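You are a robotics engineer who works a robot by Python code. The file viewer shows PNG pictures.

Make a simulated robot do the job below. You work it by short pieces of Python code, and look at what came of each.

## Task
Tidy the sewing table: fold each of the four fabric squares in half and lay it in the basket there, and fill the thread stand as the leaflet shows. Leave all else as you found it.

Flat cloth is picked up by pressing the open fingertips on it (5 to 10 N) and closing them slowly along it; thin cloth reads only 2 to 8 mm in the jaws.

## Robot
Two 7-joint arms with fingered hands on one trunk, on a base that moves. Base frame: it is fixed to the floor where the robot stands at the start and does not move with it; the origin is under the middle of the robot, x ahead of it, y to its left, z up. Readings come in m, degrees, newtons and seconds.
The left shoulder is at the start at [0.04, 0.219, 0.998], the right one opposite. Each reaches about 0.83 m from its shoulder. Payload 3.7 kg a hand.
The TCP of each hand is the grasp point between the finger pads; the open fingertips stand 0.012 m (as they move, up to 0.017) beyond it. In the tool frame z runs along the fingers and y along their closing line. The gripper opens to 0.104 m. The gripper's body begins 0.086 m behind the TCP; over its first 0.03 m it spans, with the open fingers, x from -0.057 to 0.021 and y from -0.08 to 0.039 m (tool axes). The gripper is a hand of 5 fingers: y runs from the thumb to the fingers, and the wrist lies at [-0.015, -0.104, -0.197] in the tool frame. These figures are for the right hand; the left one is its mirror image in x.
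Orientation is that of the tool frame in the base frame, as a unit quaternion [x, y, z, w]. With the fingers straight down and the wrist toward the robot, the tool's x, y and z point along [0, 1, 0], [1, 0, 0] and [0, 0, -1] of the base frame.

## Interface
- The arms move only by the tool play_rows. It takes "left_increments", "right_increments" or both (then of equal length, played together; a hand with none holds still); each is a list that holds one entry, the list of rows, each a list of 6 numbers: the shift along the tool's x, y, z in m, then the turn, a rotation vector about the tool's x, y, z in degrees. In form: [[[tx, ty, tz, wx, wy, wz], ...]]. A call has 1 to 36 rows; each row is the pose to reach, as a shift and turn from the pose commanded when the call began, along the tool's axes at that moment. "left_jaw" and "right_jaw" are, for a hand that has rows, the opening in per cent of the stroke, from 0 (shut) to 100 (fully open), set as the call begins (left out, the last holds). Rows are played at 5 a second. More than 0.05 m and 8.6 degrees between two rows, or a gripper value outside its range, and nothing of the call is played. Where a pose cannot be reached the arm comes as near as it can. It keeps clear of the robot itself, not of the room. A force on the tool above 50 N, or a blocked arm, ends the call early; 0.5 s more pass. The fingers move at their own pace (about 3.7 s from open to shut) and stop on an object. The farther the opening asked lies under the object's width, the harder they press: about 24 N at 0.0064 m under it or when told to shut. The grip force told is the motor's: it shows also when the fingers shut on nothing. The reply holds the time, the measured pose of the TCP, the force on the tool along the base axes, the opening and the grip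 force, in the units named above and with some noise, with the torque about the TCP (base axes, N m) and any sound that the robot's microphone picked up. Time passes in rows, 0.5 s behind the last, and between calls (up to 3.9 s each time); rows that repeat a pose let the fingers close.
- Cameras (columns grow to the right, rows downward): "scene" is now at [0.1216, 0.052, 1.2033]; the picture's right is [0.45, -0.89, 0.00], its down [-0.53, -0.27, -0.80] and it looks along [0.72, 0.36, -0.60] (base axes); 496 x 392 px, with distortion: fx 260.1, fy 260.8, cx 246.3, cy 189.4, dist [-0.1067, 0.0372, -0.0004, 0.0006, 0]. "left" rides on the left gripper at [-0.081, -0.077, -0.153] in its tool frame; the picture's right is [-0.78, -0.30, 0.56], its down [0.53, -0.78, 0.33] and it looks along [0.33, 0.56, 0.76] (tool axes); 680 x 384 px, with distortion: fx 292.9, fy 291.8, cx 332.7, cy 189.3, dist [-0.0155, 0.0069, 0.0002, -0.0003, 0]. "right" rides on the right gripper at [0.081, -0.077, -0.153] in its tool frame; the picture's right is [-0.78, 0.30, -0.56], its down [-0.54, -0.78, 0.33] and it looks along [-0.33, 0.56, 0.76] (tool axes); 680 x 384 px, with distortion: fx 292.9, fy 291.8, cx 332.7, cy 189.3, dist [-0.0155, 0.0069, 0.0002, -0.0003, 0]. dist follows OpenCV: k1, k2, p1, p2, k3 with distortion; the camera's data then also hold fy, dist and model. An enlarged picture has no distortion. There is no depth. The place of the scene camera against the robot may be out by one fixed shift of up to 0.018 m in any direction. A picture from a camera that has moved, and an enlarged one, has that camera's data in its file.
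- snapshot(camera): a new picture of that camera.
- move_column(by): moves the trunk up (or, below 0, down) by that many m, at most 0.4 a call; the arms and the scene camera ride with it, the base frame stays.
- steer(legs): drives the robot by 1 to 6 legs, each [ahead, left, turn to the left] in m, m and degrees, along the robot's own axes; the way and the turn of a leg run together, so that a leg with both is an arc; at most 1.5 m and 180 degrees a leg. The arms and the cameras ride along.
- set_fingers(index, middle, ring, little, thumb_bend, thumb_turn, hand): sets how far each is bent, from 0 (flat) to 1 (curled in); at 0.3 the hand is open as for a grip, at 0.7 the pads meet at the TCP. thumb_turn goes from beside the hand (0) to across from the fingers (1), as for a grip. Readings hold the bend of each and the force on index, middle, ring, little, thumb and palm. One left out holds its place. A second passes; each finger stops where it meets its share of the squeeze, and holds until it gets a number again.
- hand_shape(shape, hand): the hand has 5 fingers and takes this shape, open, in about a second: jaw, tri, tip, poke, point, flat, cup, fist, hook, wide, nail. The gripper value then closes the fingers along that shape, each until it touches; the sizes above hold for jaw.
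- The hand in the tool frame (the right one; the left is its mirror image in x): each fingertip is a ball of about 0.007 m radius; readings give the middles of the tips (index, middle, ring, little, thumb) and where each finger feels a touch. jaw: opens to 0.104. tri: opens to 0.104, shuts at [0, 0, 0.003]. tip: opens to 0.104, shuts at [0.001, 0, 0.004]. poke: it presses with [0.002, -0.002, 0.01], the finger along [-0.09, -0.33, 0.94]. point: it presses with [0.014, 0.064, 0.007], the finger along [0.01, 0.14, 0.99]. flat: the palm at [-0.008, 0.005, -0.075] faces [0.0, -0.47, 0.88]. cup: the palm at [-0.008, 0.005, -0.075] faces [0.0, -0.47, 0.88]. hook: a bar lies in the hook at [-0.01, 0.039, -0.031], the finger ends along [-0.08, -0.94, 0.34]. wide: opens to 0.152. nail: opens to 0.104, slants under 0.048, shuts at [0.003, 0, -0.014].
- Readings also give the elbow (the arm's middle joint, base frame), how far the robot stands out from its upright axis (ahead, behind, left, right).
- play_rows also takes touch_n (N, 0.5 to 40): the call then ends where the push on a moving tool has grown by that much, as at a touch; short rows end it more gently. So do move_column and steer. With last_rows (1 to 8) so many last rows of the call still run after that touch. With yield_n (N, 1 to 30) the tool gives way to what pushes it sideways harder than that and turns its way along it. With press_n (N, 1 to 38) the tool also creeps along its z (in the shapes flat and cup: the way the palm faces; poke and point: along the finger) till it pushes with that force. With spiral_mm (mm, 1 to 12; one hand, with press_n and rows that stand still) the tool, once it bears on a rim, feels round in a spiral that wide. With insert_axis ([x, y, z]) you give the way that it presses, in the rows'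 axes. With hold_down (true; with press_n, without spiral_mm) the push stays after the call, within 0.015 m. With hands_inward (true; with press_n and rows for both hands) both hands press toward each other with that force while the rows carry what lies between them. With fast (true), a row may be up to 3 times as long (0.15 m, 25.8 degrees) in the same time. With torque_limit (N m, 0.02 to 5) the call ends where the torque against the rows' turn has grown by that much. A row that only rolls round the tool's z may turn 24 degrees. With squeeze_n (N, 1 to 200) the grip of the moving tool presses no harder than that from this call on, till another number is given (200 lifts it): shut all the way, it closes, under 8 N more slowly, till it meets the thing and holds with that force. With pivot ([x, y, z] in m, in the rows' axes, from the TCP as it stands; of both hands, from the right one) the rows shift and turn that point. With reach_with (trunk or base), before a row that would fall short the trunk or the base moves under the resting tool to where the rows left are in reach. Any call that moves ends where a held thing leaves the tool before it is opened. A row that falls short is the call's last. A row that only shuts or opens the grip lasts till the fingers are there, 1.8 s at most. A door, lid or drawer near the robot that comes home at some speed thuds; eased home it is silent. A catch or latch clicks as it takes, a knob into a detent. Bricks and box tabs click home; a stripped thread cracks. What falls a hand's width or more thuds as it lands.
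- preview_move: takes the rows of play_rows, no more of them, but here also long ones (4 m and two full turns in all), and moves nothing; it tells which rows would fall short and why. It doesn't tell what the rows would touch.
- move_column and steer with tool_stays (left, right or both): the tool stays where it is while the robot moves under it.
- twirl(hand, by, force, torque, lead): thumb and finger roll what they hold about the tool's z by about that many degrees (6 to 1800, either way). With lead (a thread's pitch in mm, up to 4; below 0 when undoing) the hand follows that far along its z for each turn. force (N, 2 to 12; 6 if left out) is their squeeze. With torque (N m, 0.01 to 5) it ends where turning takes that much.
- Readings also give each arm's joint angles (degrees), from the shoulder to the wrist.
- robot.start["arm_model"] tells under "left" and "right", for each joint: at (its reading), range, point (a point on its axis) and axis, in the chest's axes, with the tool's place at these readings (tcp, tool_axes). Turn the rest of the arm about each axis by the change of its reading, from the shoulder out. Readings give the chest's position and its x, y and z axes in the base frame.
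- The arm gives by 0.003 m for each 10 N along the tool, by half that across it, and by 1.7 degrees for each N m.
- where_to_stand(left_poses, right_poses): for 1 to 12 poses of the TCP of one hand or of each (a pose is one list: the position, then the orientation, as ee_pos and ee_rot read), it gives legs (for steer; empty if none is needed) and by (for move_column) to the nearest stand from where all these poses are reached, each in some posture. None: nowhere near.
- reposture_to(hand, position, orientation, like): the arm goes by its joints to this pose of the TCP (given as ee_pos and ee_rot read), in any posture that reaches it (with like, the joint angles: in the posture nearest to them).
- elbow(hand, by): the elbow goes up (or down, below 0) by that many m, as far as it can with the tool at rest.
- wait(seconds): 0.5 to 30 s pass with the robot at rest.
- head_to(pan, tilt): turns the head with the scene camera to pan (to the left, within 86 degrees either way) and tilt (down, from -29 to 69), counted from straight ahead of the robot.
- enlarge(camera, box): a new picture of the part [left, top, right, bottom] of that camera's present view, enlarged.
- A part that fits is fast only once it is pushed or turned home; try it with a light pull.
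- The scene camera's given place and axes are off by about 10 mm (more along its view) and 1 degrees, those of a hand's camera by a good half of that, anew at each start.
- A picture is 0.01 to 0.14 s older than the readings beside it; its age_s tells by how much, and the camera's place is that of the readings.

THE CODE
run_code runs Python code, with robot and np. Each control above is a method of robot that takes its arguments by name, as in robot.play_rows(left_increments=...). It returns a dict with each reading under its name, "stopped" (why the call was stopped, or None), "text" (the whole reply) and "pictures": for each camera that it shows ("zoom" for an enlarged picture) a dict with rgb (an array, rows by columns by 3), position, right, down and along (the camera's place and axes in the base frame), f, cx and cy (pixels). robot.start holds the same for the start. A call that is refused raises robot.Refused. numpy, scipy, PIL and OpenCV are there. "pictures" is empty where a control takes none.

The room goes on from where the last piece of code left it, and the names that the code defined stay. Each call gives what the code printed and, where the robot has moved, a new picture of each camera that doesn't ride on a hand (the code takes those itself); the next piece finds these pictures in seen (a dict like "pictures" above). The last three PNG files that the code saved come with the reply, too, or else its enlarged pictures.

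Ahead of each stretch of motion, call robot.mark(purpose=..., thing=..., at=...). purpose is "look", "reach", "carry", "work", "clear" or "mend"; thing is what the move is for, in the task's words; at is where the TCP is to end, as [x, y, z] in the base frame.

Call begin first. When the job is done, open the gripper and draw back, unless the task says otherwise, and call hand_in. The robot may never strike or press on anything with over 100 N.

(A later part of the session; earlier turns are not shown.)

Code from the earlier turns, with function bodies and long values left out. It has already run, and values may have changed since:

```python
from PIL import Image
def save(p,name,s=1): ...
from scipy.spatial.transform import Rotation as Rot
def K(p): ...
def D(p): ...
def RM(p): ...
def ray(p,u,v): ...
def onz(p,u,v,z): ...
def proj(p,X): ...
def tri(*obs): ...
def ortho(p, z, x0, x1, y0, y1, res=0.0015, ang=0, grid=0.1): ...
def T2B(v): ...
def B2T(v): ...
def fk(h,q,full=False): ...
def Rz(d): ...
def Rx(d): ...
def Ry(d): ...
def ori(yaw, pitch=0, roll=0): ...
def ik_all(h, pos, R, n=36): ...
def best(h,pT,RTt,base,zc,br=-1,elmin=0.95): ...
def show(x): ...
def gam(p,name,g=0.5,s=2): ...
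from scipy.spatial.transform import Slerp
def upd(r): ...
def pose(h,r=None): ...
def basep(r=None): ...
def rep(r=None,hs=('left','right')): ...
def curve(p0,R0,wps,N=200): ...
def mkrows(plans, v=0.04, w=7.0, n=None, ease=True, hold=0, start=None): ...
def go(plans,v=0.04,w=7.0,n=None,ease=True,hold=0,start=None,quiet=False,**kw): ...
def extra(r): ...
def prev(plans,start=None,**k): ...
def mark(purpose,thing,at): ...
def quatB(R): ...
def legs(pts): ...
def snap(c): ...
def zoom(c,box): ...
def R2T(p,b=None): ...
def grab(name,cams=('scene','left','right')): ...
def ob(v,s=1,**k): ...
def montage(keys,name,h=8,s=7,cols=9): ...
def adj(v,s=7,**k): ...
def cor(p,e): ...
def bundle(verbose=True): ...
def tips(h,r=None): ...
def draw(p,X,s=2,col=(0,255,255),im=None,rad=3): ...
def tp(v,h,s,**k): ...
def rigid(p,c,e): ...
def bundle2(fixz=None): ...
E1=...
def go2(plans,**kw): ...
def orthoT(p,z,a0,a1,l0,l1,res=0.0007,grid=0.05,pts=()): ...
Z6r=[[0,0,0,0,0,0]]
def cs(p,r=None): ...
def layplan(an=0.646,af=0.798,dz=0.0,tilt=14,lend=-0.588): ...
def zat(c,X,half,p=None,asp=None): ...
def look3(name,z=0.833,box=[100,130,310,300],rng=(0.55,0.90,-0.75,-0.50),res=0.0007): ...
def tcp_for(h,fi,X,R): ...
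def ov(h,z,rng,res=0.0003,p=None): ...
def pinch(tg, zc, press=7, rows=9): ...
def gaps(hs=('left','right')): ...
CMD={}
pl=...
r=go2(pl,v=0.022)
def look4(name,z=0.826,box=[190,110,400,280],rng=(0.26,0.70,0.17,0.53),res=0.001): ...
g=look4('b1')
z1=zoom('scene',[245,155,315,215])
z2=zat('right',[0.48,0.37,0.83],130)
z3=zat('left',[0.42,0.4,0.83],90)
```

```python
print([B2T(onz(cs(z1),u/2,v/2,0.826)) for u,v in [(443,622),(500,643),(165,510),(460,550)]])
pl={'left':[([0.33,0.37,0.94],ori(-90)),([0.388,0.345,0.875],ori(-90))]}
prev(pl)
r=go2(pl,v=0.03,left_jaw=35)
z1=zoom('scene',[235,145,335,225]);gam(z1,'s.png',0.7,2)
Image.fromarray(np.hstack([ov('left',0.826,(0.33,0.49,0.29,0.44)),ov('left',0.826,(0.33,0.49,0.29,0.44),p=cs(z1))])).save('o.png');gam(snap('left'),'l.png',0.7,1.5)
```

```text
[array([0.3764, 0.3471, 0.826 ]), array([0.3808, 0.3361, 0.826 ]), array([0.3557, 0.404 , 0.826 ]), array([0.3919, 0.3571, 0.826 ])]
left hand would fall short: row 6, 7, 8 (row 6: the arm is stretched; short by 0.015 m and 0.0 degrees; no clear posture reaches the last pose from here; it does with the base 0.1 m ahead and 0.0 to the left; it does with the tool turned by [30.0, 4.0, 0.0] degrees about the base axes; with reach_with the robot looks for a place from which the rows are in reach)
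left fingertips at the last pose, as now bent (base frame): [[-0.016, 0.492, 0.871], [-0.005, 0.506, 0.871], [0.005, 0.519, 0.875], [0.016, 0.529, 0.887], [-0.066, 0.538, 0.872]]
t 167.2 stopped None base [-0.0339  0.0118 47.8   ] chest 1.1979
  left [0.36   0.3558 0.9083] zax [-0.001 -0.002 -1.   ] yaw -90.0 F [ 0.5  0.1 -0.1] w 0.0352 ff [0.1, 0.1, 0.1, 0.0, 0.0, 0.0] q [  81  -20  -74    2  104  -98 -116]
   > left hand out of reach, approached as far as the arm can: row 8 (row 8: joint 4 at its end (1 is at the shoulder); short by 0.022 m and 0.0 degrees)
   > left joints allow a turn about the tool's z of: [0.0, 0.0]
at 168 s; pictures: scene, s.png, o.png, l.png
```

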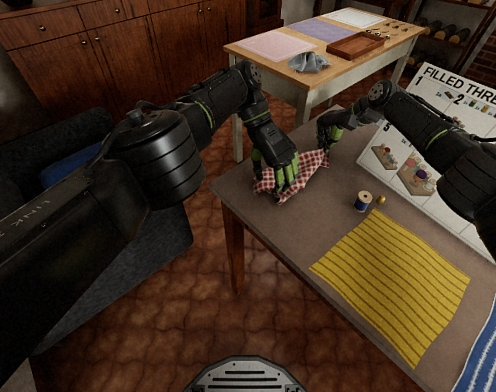

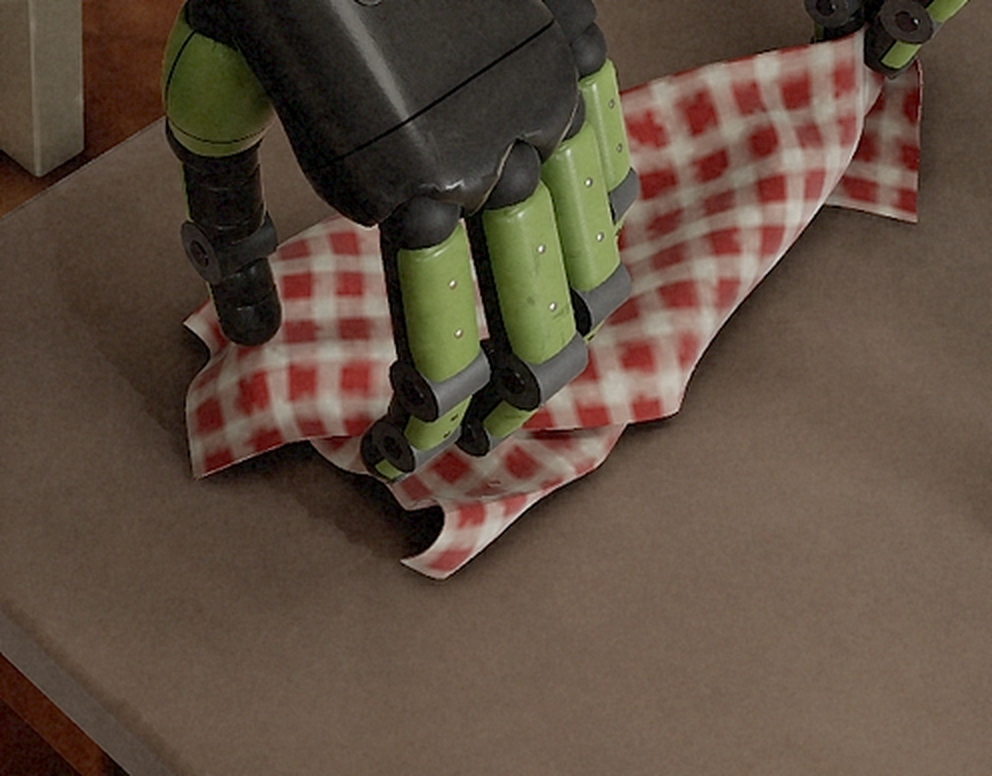

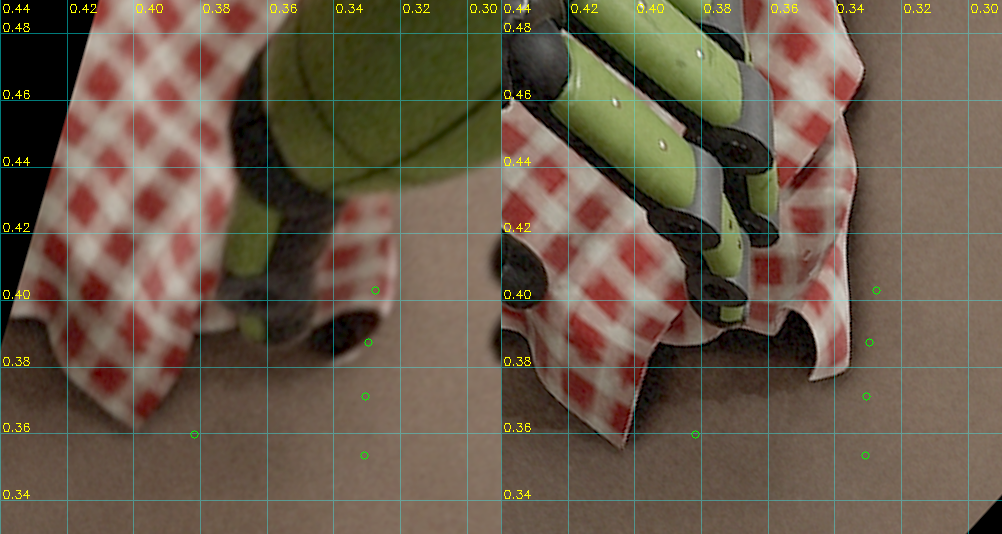

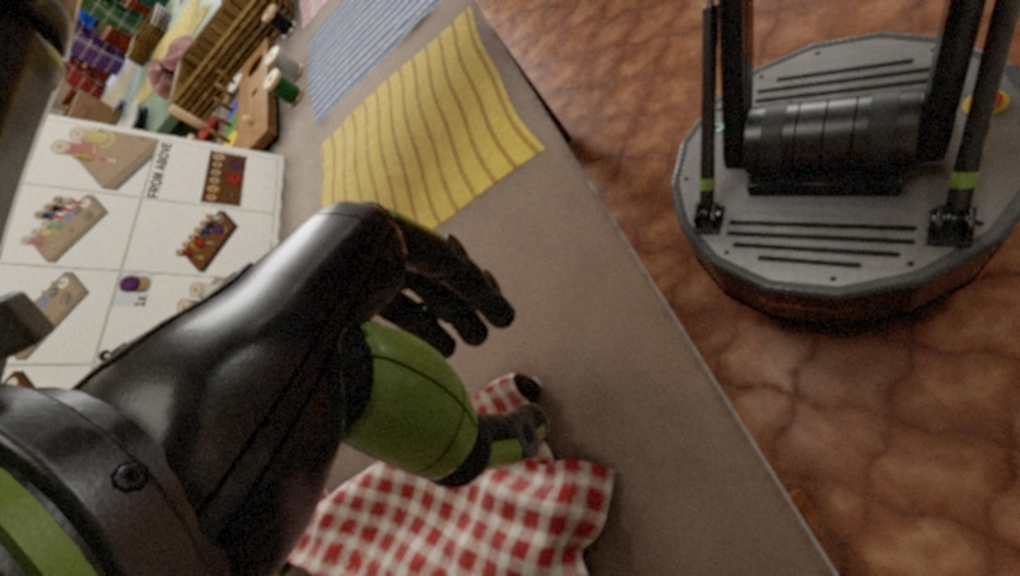

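```python
def chk(plans,**k):
    st={h:CMD.get(h) or pose(h) for h in plans}
    t=robot.preview_move(**mkrows(plans,start=st,**k))['text']
    if 'every row is in reach' not in t: raise RuntimeError(t)
r=upd(robot.steer(legs=legs([(0.06,0.05,40)]),tool_stays='both'));rep();extra(r);CMD={};gaps(('right',))
pl={'left':[([0.394,0.346,0.865],ori(-90))]};chk(pl)
r=go2(pl,v=0.02,left_jaw=33)
z1=zoom('scene',[200,150,320,250]);gam(z1,'s.png',0.7,2)
Image.fromarray(np.hstack([ov('left',0.826,(0.33,0.49,0.29,0.44)),ov('left',0.826,(0.33,0.49,0.29,0.44),p=cs(z1))])).save('o.png');gam(snap('left'),'l.png',0.7,1.5)
```

```text
t 168.8 stopped None base [-0.0318  0.0133 47.7   ] chest 1.1982
  left [0.3617 0.3559 0.9082] zax [-0.004 -0.003 -1.   ] yaw -90.1 F [ 0.5  0.  -0.1] w 0.0352 ff [0.0, 0.0, 0.0, 0.1, 0.0, 0.0] q [  81  -20  -74    2  104  -98 -116]
  right [0.6008 0.3712 0.8641] zax [-0.001 -0.002 -1.   ] yaw 89.6 F [-0.4 -0.   0.2] w 0.0 ff [0.1, 0.0, 0.1, 0.0, 0.0, 0.1] q [ 72  21 -68  29  95 -54 -46]
   > cut short: leg 1
right gaps [0.0123 0.0134] [[0.0065, 0.0061, 0.0045], [-0.0114, 0.0024, 0.0041], [0.0001, -0.0044, 0.0038]] [0.1, 0.0, 0.1, 0.0, 0.0, 0.1]
Traceback (most recent call last):
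  File "code55", line 6, in <module>
    pl={'left':[([0.394,0.346,0.865],ori(-90))]};chk(pl)
                                                 ~~~^^^^
  File "code55", line 4, in chk
    if 'every row is in reach' not in t: raise RuntimeError(t)
                                         ^^^^^^^^^^^^^^^^^^^^^
RuntimeError: left hand would fall short: row 1, 2 (row 1: the arm is stretched; short by 0.026 m and 0.0 degrees; no clear posture reaches the last pose from here; it does with the base 0.1 m ahead and 0.0 to the left; it does with the tool turned by [30.0, 4.0, 0.0] degrees about the base axes; with reach_with the robot looks for a place from which the rows are in reach)
left fingertips at the last pose, as now bent (base frame): [[-0.021, 0.5, 0.862], [-0.011, 0.514, 0.862], [0.0, 0.526, 0.866], [0.011, 0.537, 0.878], [-0.058, 0.536, 0.863]]
at 169 s; pictures: scene
```

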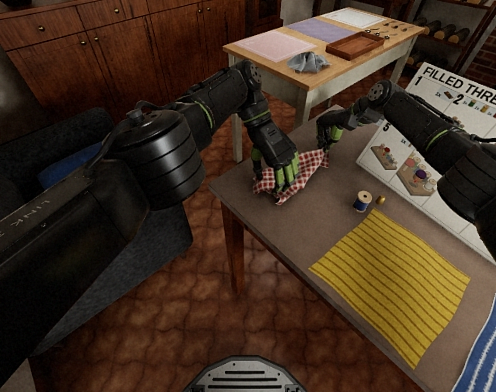

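```python
r=go2({'left':[([0.325,0.335,0.93],ori(-90))]},v=0.02)
r=upd(robot.steer(legs=legs([(0.06,0.05,40)]),tool_stays='both'));rep();extra(r);CMD={};gaps(('right',))
pl={'left':[([0.394,0.346,0.865],ori(-90))]};chk(pl)
r=go2(pl,v=0.02,left_jaw=33)
z1=zoom('scene',[200,150,320,250]);gam(z1,'s.png',0.7,2)
Image.fromarray(np.hstack([ov('left',0.826,(0.33,0.49,0.29,0.44)),ov('left',0.826,(0.33,0.49,0.29,0.44),p=cs(z1))])).save('o.png');gam(snap('left'),'l.png',0.7,1.5)
```

```text
t 170.3 stopped None base [-0.0318  0.0132 47.7   ] chest 1.1968
  left [0.3226 0.3339 0.9307] zax [ 0.001  0.002 -1.   ] yaw -89.9 F [ 0.1 -0.2 -0.2] w 0.0352 ff [0.0, 0.0, 0.0, 0.1, 0.0, 0.0] q [ 77   4 -77  54 109 -91 -89]
   > left joints allow a turn about the tool's z of: [40.0, -250.0]
t 173.4 stopped None base [ 0.0602  0.0501 40.    ] chest 1.1979
  left [0.324  0.3351 0.9304] zax [ 0.006 -0.001 -1.   ] yaw -90.2 F [ 0.3 -0.2 -0.2] w 0.0352 ff [0.0, 0.0, 0.0, 0.0, 0.1, 0.0] q [ 70  32 -76  97 108 -81 -69]
  right [0.6013 0.3717 0.8649] zax [ 0.001 -0.003 -1.   ] yaw 89.3 F [-0.2  0.1  0.3] w 0.0 ff [0.1, 0.1, 0.0, 0.0, 0.1, 0.0] q [ 69  27 -76  64  81 -49 -17]
right gaps [0.0123 0.0134] [[0.0065, 0.0061, 0.0045], [-0.0114, 0.0024, 0.0041], [0.0001, -0.0044, 0.0038]] [0.1, 0.1, 0.0, 0.0, 0.1, 0.0]
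t 175.6 stopped None base [ 0.0601  0.05   40.    ] chest 1.1979
  left [0.3944 0.3459 0.8651] zax [ 0.003 -0.004 -1.   ] yaw -90.3 F [ 0.4 -0.1 -0.3] w 0.0332 ff [0.0, 0.1, 0.1, 0.1, 0.1, 0.0] q [ 67  19 -77  72 104 -81 -82]
   > left joints allow a turn about the tool's z of: [100.0, -230.0]
at 176 s; pictures: scene, s.png, o.png, l.png
```

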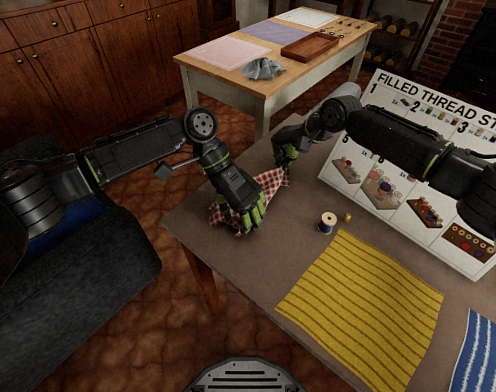

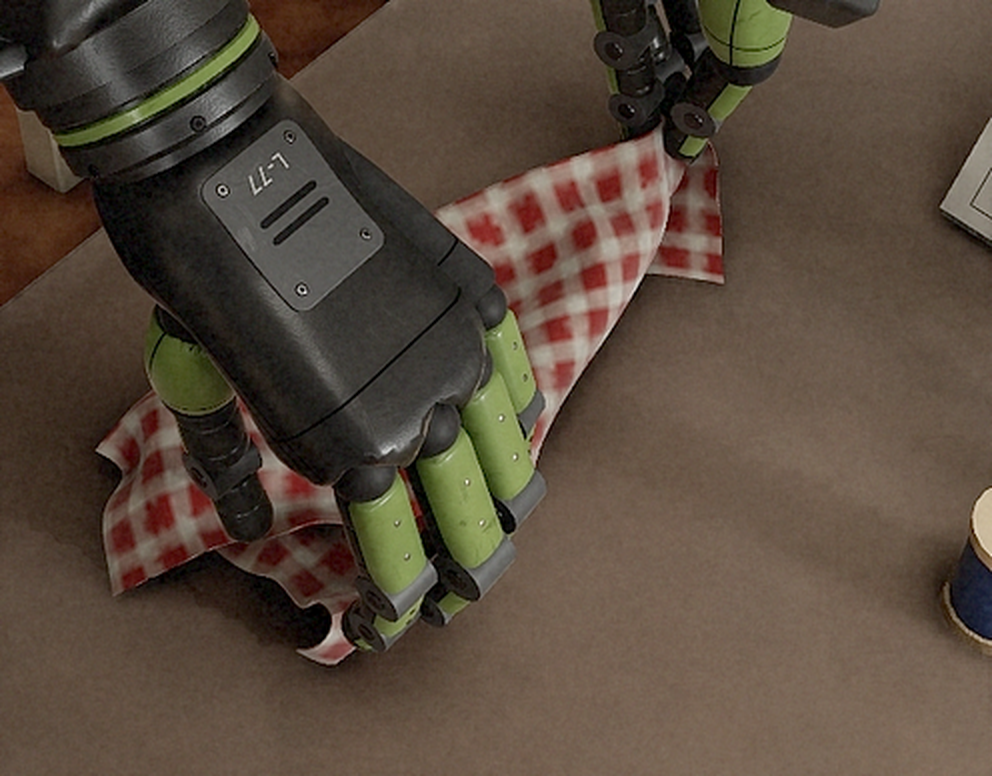

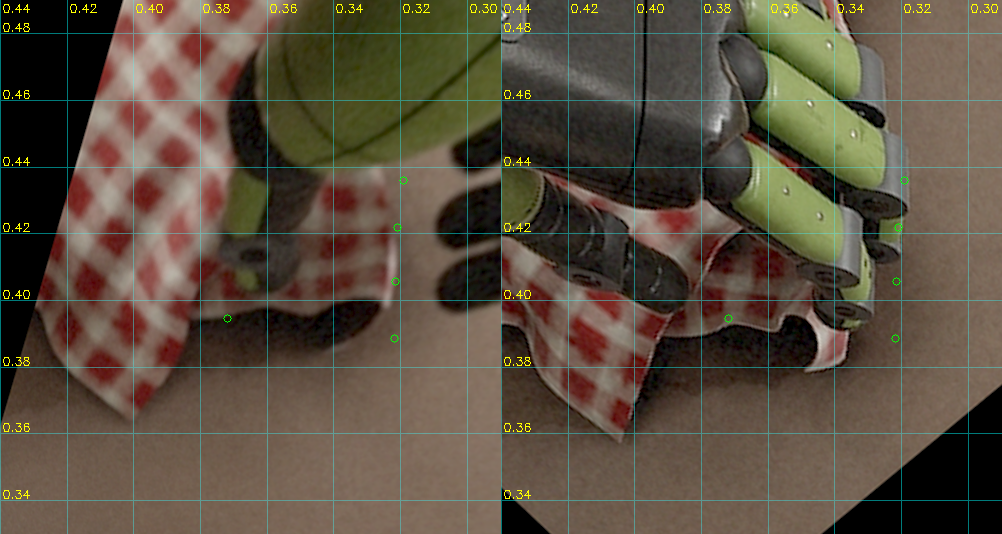

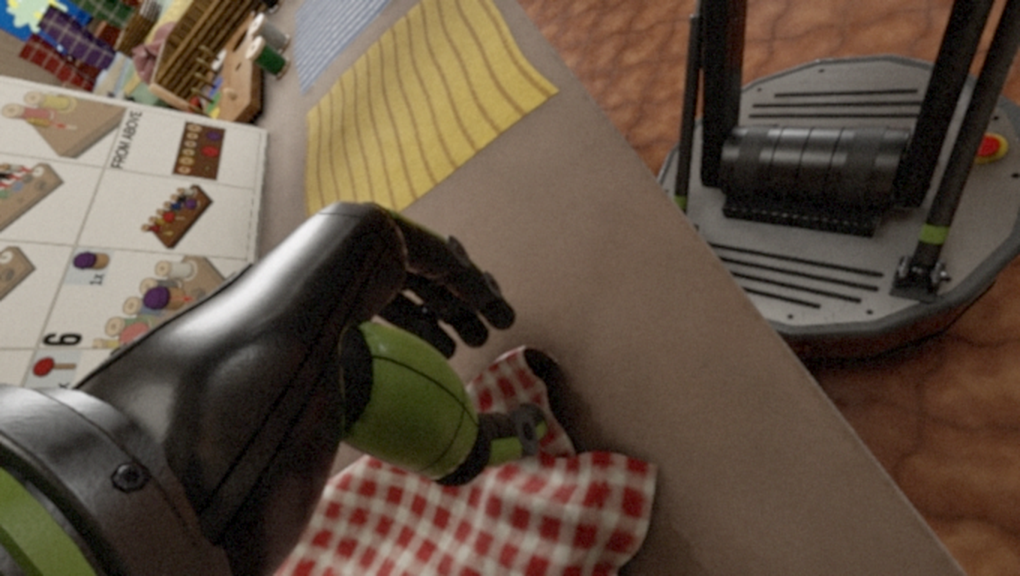

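```python
r=pinch({'left':(0.401,0.342)},0.837)
pL=pose('left')[0]
pl={'left':[(pL+[0,0,0.04],ori(-90)),([0.385,0.36,0.99],),([0.375,0.37,1.07],)],'right':[([0.60,0.371,0.89],ori(90)),([0.585,0.37,0.99],),([0.575,0.37,1.07],)]};chk(pl)
r=go2(pl,v=0.02);gaps()
g=grab('b2');gam(zoom('scene',[140,40,380,260]),'s.png',0.8,2);gam(g['left'],'l.png',0.7,1.5);gam(g['right'],'r.png',0.7,1.5)
```

```text
t 179.9 stopped None base [ 0.0601  0.05   40.    ] chest 1.1979
  left [0.4011 0.3432 0.8364] zax [-0.003  0.004 -1.   ] yaw -90.1 F [-0.4 -0.2  5.2] w 0.036 ff [0.6, 2.9, 0.1, 0.1, 0.5, 0.1] q [ 65  16 -78  67 102 -80 -85]
[array([-0.0262,  0.0177,  0.    ])]
t 183.0 stopped None base [ 0.0601  0.05   40.    ] chest 1.1978
  left [0.4008 0.3431 0.8367] zax [-0.002 -0.004 -1.   ] yaw -90.1 F [-2.1  2.1  9.6] w 0.0056 ff [8.4, 0.0, 0.0, 0.1, 0.1, 0.1] q [ 64  16 -77  67 103 -80 -85]
left gaps [0.014  0.0185] [[-0.0049, 0.0132, 0.0037], [0.013, 0.0095, 0.0034], [-0.0024, 0.0003, -0.0012]] [8.4, 0.0, 0.0, 0.1, 0.1, 0.1]
t 186.6 stopped None base [ 0.0601  0.05   40.    ] chest 1.1981
  left [0.3748 0.3693 1.0662] zax [-0.003  0.004 -1.   ] yaw -90.2 F [ 0.8 -0.3 -0.3] w 0.0032 ff [0.0, 0.0, 0.0, 0.0, 0.0, 0.0] q [ 84  23 -67  79 116 -97 -68]
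  right [0.5754 0.3701 1.0697] zax [ 0.002 -0.001 -1.   ] yaw 89.8 F [-0.7  0.4  0.4] w 0.0 ff [0.0, 0.0, 0.0, 0.1, 0.0, 0.0] q [ 87  29 -71  76  86 -70  -5]
   > left joints allow a turn about the tool's z of: [100.0, -260.0]
   > right joints allow a turn about the tool's z of: [140.0, -50.0]
left gaps [0.0145 0.0176] [[-0.0089, 0.0119, 0.0051], [0.0119, 0.0059, 0.0033], [-0.004, 0.0001, -0.0017]] [0.0, 0.0, 0.0, 0.0, 0.0, 0.0]
right gaps [0.0123 0.0134] [[0.0065, 0.0061, 0.0045], [-0.0114, 0.0024, 0.0041], [0.0001, -0.0044, 0.0038]] [0.0, 0.0, 0.0, 0.1, 0.0, 0.0]
at 187 s; pictures: scene, s.png, l.png, r.png
```

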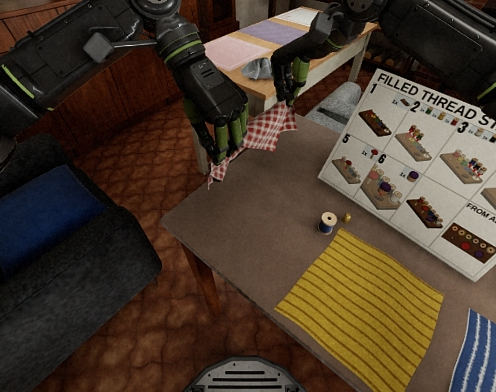

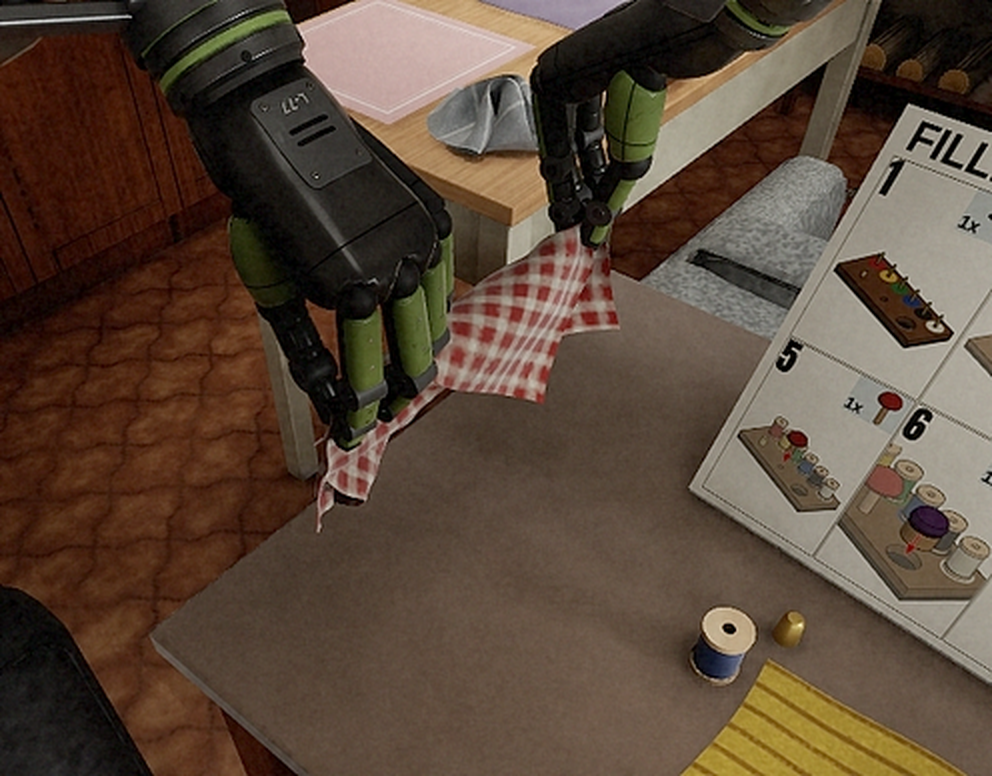

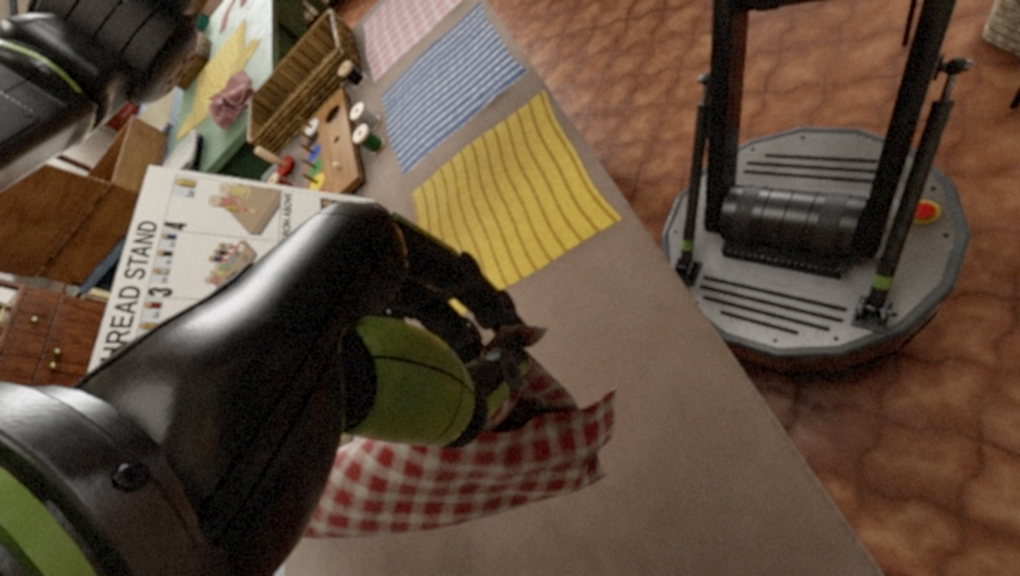

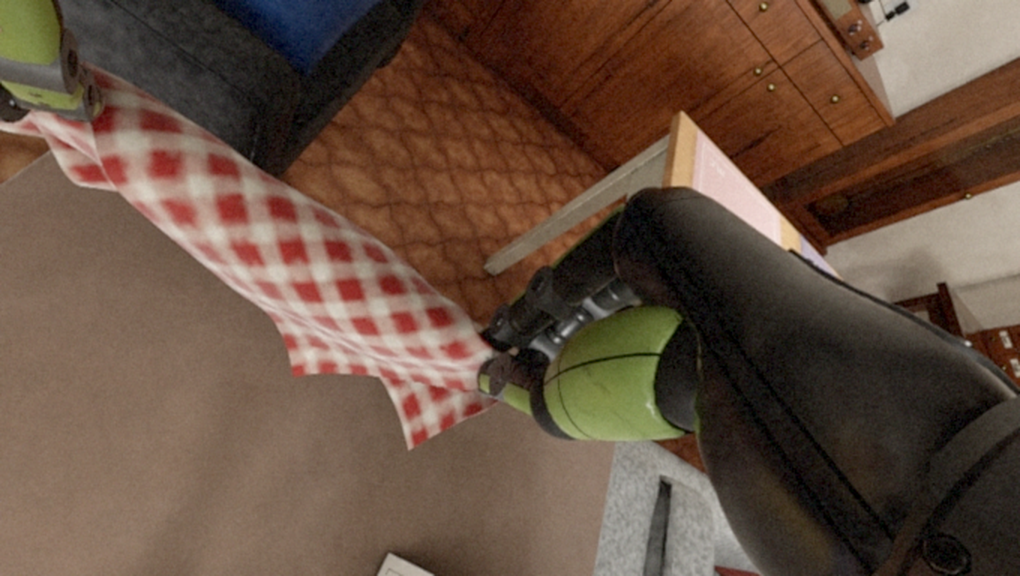

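```python
pl={'left':[([0.42,0.36,1.17],ori(-90,-12))],'right':[([0.59,0.36,1.06],ori(90))]};chk(pl)
r=go2(pl,v=0.02)
pl={'right':[([0.59,0.36,1.06],),([0.60,0.27,1.06],ori(80))]}
r=upd(robot.play_rows(right_increments=[Z6r*5],right_jaw=45));gaps()
r=upd(robot.wait(seconds=1.0))
g=grab('b3');gam(zoom('scene',[140,10,380,230]),'s.png',0.8,2);gam(g['left'],'l.png',0.7,1.5);gam(g['right'],'r.png',0.7,1.5)
```

```text
t 189.3 stopped None base [ 0.0601  0.05   40.    ] chest 1.1977
  left [0.4188 0.3588 1.1662] zax [-0.002  0.212 -0.977] yaw -89.8 F [ 1.2 -0.3 -1. ] w 0.0032 ff [0.1, 0.0, 0.1, 0.0, 0.0, 0.0] q [ 103   10  -74   63  118 -103  -67]
  right [0.5913 0.3609 1.0591] zax [-0.001 -0.002 -1.   ] yaw 89.7 F [-1.3  0.4  1.2] w 0.0 ff [0.0, 0.0, 0.1, 0.0, 0.0, 0.0] q [ 86  31 -70  75  86 -69  -8]
   > left joints allow a turn about the tool's z of: [30.0, -220.0]
   > right joints allow a turn about the tool's z of: [60.0, -50.0]
left gaps [0.0145 0.0176] [[-0.0089, 0.0119, 0.0051], [0.0119, 0.0059, 0.0033], [-0.004, 0.0001, -0.0017]] [0.0, 0.1, 0.0, 0.0, 0.1, 0.1]
right gaps [0.0638 0.0648] [[0.0058, 0.031, 0.0037], [-0.011, 0.0313, 0.0042], [0.0, -0.0325, 0.0027]] [0.0, 0.0, 0.0, 0.0, 0.1, 0.0]
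at 194 s; pictures: scene, s.png, l.png, r.png
```

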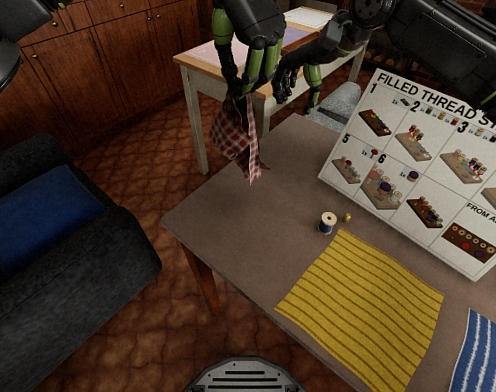

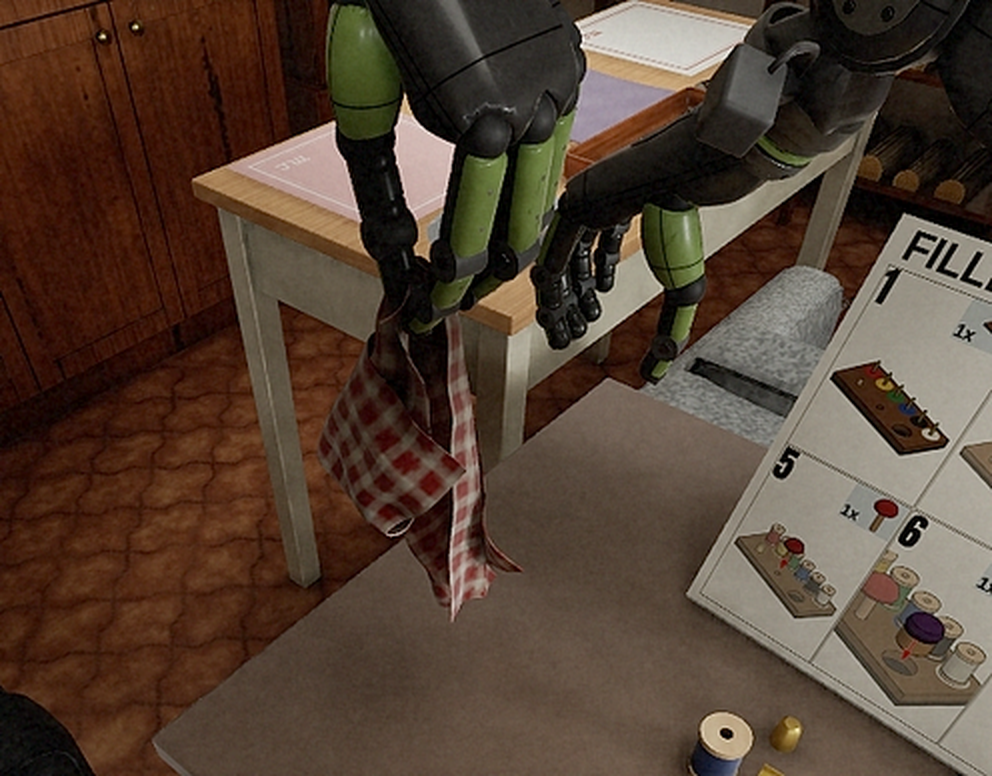

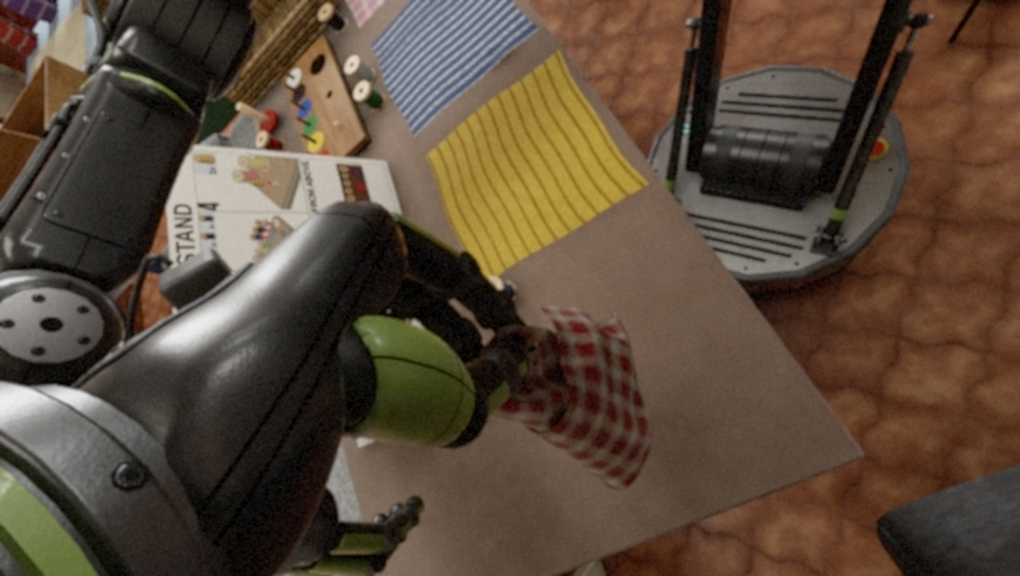

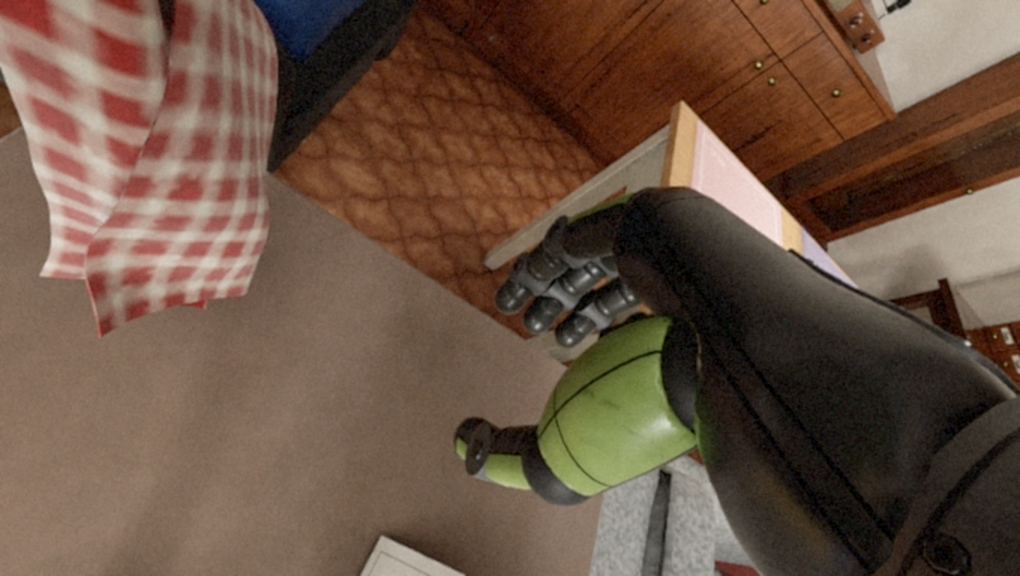

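```python
z1=zoom('scene',[185,85,305,190]);gam(z1,'s.png',0.6,2)
z2=zoom('left',[310,180,470,340]);gam(z2,'l.png',0.55,1.5)
z3=zoom('right',[0,0,230,240]);gam(z3,'r.png',0.7,1.5)
Zc=zoom('scene',[140,10,380,230]);pr_=cor(g['right'],E1['r']);pl_=cor(g['left'],E1['l'])
for nm,o in (('c1',((cs(Zc),453/2,620/2),(pr_,42/1.5,275/1.5))),('c2',((cs(Zc),522/2,572/2),(pr_,103/1.5,336/1.5))),('c3',((cs(Zc),465/2,470/2),(pl_,618/1.5,317/1.5)))):
    X,e=tri(*o);print(nm,B2T(X),e)
import shutil
for n in 'slr': Image.open(n+'.png').save(n+'2.png')
```

```text
c1 [0.4211 0.3363 0.968 ] [0.0057, 0.0057]
c2 [0.459  0.3193 0.9907] [0.0033, 0.0033]
c3 [0.3938 0.3383 1.09  ] [0.0194, 0.0194]
at 196 s; pictures: s2.png, l2.png, r2.png
```

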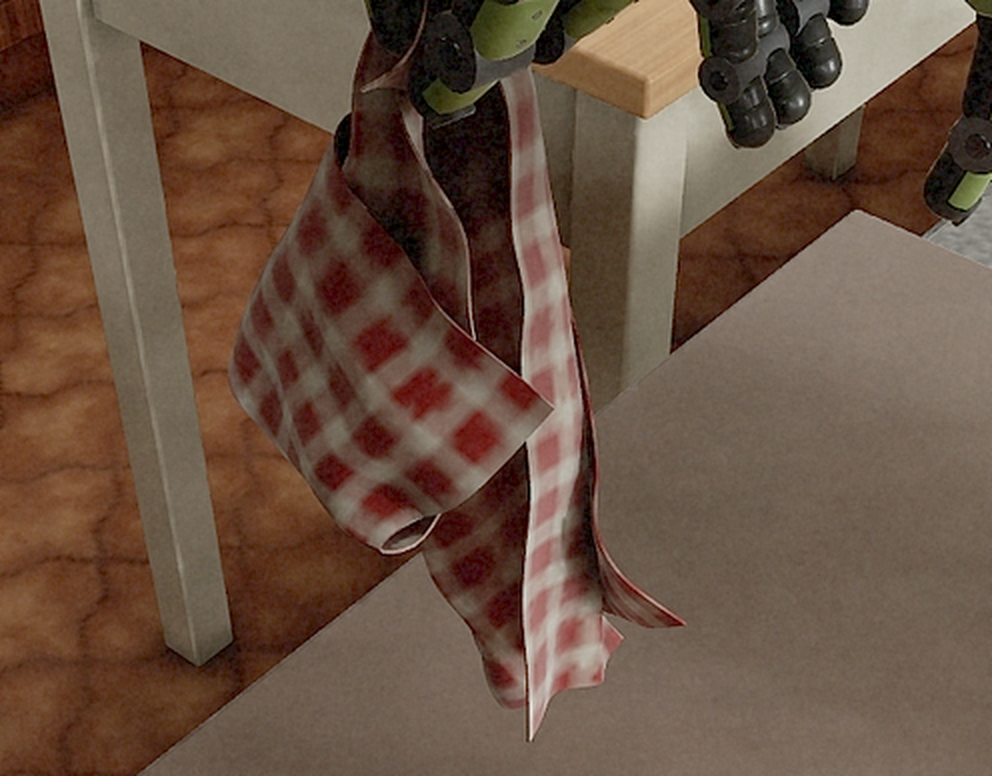

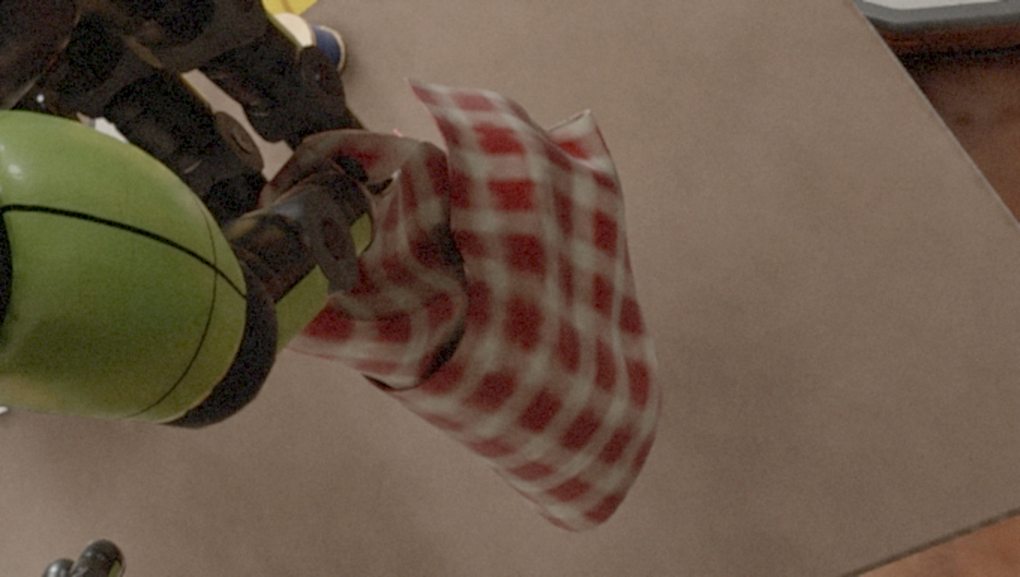

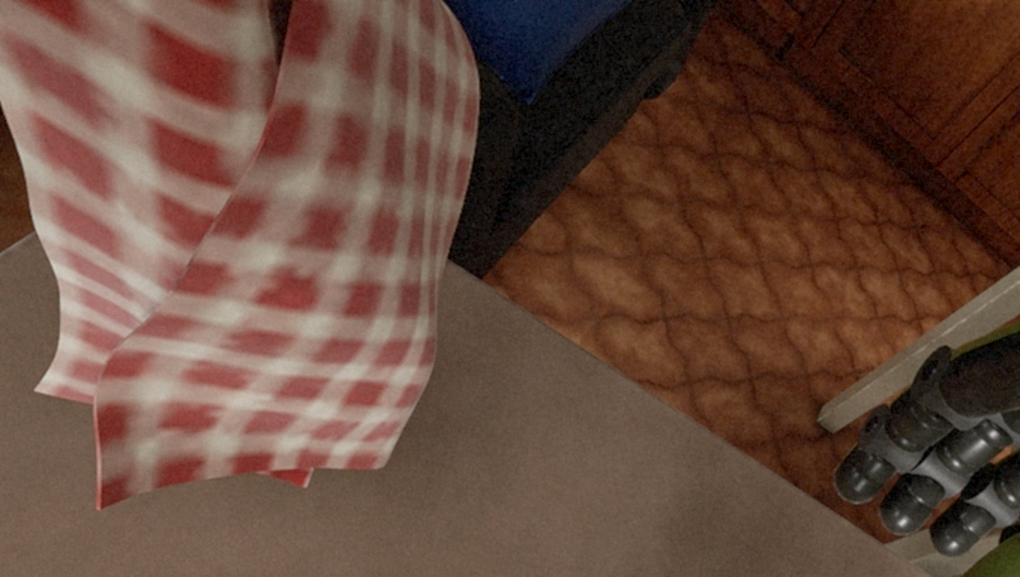

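```python
A_=cs(z1);B_=cor(z3,E1['r'])
def match(pa,ua,pb,poly):
    poly=np.array(poly,float);best_=None
    for i in range(len(poly)-1):
        for s in np.linspace(0,1,20):
            q=poly[i]*(1-s)+poly[i+1]*s;X,e=tri((pa,*ua),(pb,*q))
            if best_ is None or e[0]<best_[1]: best_=(B2T(X),e[0],q)
    return best_
print('F',[ (B2T(x[0]),x[1]) for x in [tri((A_,686/2,625/2),(B_,100/1.5,510/1.5))]])
print('kink',[ (B2T(x[0]),x[1]) for x in [tri((A_,600/2,553/2),(B_,100/1.5,368/1.5))]])
print('D',[ (B2T(x[0]),x[1]) for x in [tri((A_,530/2,742/2),(B_,35/1.5,390/1.5))]])
print('tab',[ (B2T(x[0]),x[1]) for x in [tri((A_,624/2,637/2),(B_,308/1.5,487/1.5))]])
print('cam',B2T(A_['position']),B2T(B_['position']))
for z in (0.96,0.975,0.99): print(z,'fold',B2T(onz(B_,385/1.5,465/1.5,z)),'F',B2T(onz(B_,100/1.5,510/1.5,z)))
```

```text
F [(array([0.4466, 0.3101, 1.0106]), [0.0002, 0.0002])]
kink [(array([0.4358, 0.3301, 1.031 ]), [0.0001, 0.0001])]
D [(array([0.4106, 0.331 , 0.9826]), [0.0, 0.0])]
tab [(array([0.4648, 0.3414, 0.971 ]), [0.0001, 0.0001])]
cam [0.1637 0.1349 1.3492] [0.5107 0.286  1.2081]
0.96 fold [0.4748 0.3603 0.96  ] F [0.4303 0.3161 0.96  ]
0.975 fold [0.4769 0.3558 0.975 ] F [0.4351 0.3143 0.975 ]
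0.99 fold [0.4791 0.3513 0.99  ] F [0.44   0.3125 0.99  ]
at 196 s; pictures: none, as the robot has not moved
```

```python
def frame(z,y):
    z=np.array(z,float);z/=np.linalg.norm(z);y=np.array(y,float);y-=z*(y@z);y/=np.linalg.norm(y);return np.c_[np.cross(y,z),y,z]
RG=frame([0.15,0.99,-0.05],[0.93,-0.13,0.35])
Pg=np.array([0.4495,0.328,1.015]);pre=Pg-0.06*RG[:,2]
print(show(best('right',Pg,RG,basep(),1.198)),show(best('right',pre,RG,basep(),1.198)))
Rm=Slerp([0,1],Rot.from_matrix([ori(90),RG]))([0.5]).as_matrix()[0]
pl={'right':[([0.55,0.265,1.04],Rm),(pre,RG)]};chk(pl)
r=go2(pl,v=0.025,w=6,right_jaw=32);print(B2T(r['right_elbow']))
z1=zoom('scene',[195,105,315,210]);gam(z1,'s.png',0.6,2)
z3=snap('right');gam(z3,'r.png',0.7,1.5)
```

```text
13 [ 27  33 -70 120 -61 -67 159] 12 [ 19  42 -68 130 -65 -67 160]
t 200.3 stopped None base [ 0.0601  0.05   40.    ] chest 1.1983
  right [0.4415 0.2698 1.0173] zax [ 0.152  0.987 -0.053] yaw 73.2 F [-1.   0.9 -0.8] w 0.0336 ff [0.0, 0.0, 0.0, 0.1, 0.0, 0.0] q [-22  -4 -16 130 -30 -11  91]
   > right joints allow a turn about the tool's z of: [20.0, -270.0]
[ 0.14   -0.1332  0.8981]
at 201 s; pictures: scene, s.png, r.png
```

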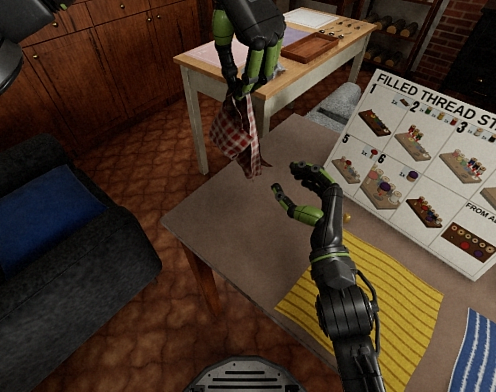

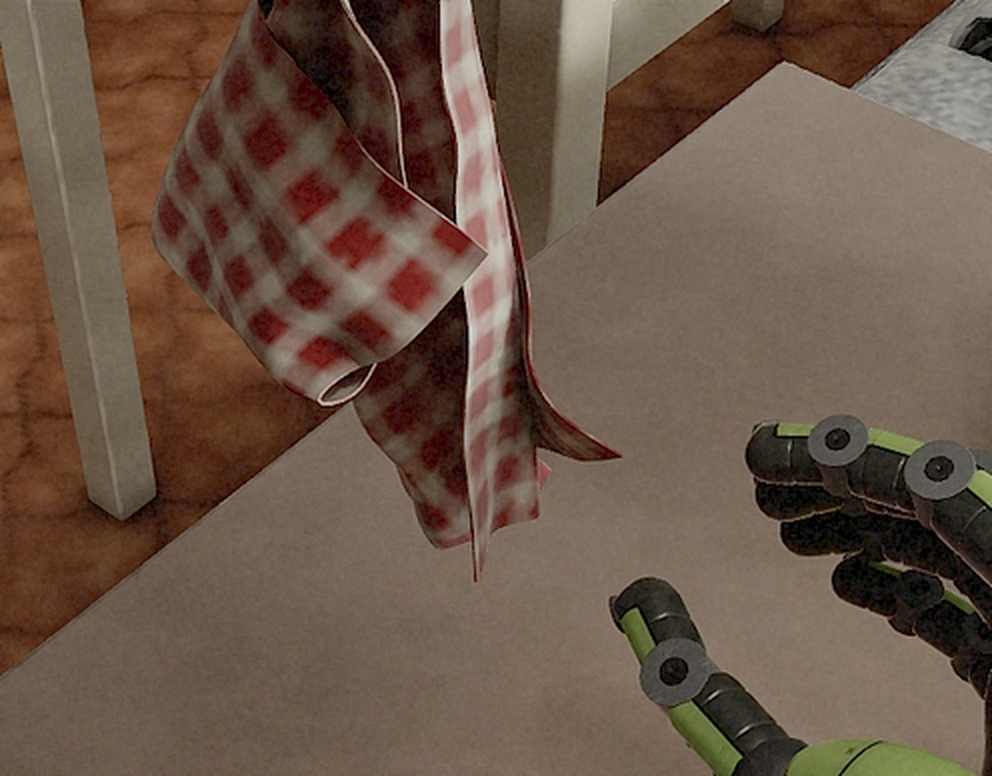

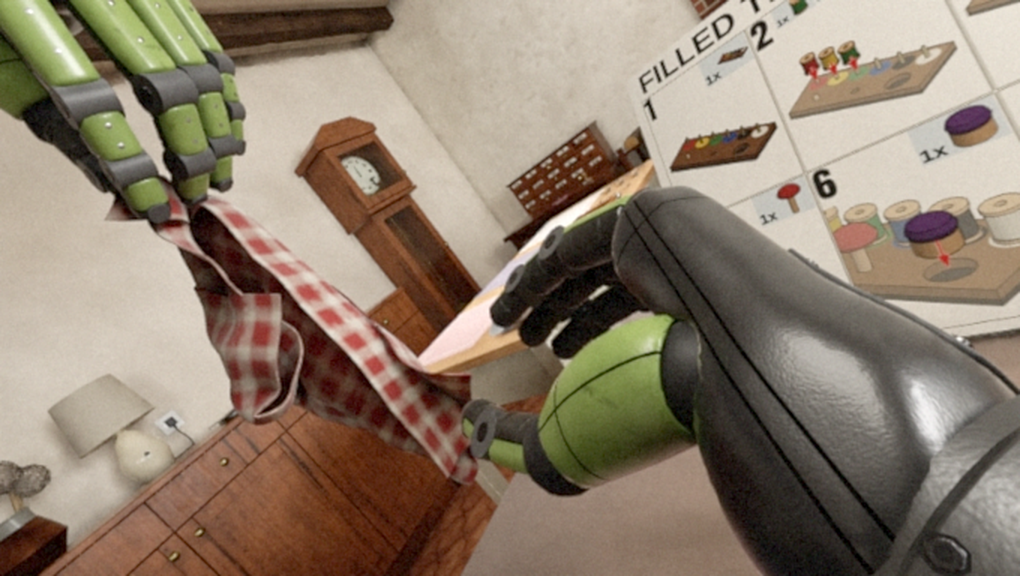

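```python
A_=cs(z1);B_=cor(z3,E1['r'])
X,e=tri((A_,622/2,457/2),(B_,471/1.5,375/1.5));F=B2T(X);print(F,e)
print('index',B2T(tri((A_,775/2,452/2),(B_,505/1.5,310/1.5))[0]),B2T(tips('right')[0]),'thumb',B2T(tri((A_,648/2,608/2),(B_,482/1.5,418/1.5))[0]),B2T(tips('right')[4]))
print('D',B2T(tri((A_,477/2,582/2),(B_,467/1.5,485/1.5))[0]))
```

```text
[0.4563 0.3137 1.0083] [0.0011, 0.0011]
index [0.4636 0.275  1.0291] [0.4625 0.2719 1.0313] thumb [0.4212 0.2806 1.0056] [0.4197 0.2751 1.0079]
D [0.4306 0.3402 0.9626]
at 201 s; pictures: none, as the robot has not moved
```

```python
Pg=np.array([0.455,0.327,1.016])
r=go2({'right':[(Pg,RG)]},v=0.012)
gam(zoom('scene',[215,125,295,195]),'s0.png',0.6,2)
r=upd(robot.play_rows(right_increments=[Z6r*7],right_jaw=0));rep(r,('right',));gaps(('right',))
gam(zoom('scene',[215,125,295,195]),'s.png',0.6,2);gam(zoom('right',[220,160,420,340]),'r.png',0.7,1.5)
```

```text
t 202.9 stopped None base [ 0.0601  0.05   40.    ] chest 1.1978
  right [0.4557 0.3281 1.0155] zax [ 0.15   0.987 -0.052] yaw 73.4 F [-1.   0.5 -1.2] w 0.0336 ff [0.0, 0.0, 0.1, 0.1, 0.0, 0.0] q [-11  -6 -20 120 -45 -14 104]
   > right joints allow a turn about the tool's z of: [30.0, -10.0]
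t 205.5 stopped None base [ 0.0601  0.05   40.    ] chest 1.1978
  right [0.4556 0.3281 1.0154] zax [ 0.148  0.988 -0.052] yaw 73.5 F [-1.1  0.6 -1.2] w 0.0 ff [0.0, 0.1, 0.0, 0.0, 0.0, 0.0] q [-11  -6 -20 120 -45 -14 104]
right gaps [0.0111 0.0126] [[0.0059, 0.0042, 0.0041], [-0.0129, -0.0003, 0.0038], [-0.001, -0.0043, 0.0024]] [0.0, 0.1, 0.0, 0.0, 0.0, 0.0]
at 206 s; pictures: scene, s0.png, s.png, r.png
```

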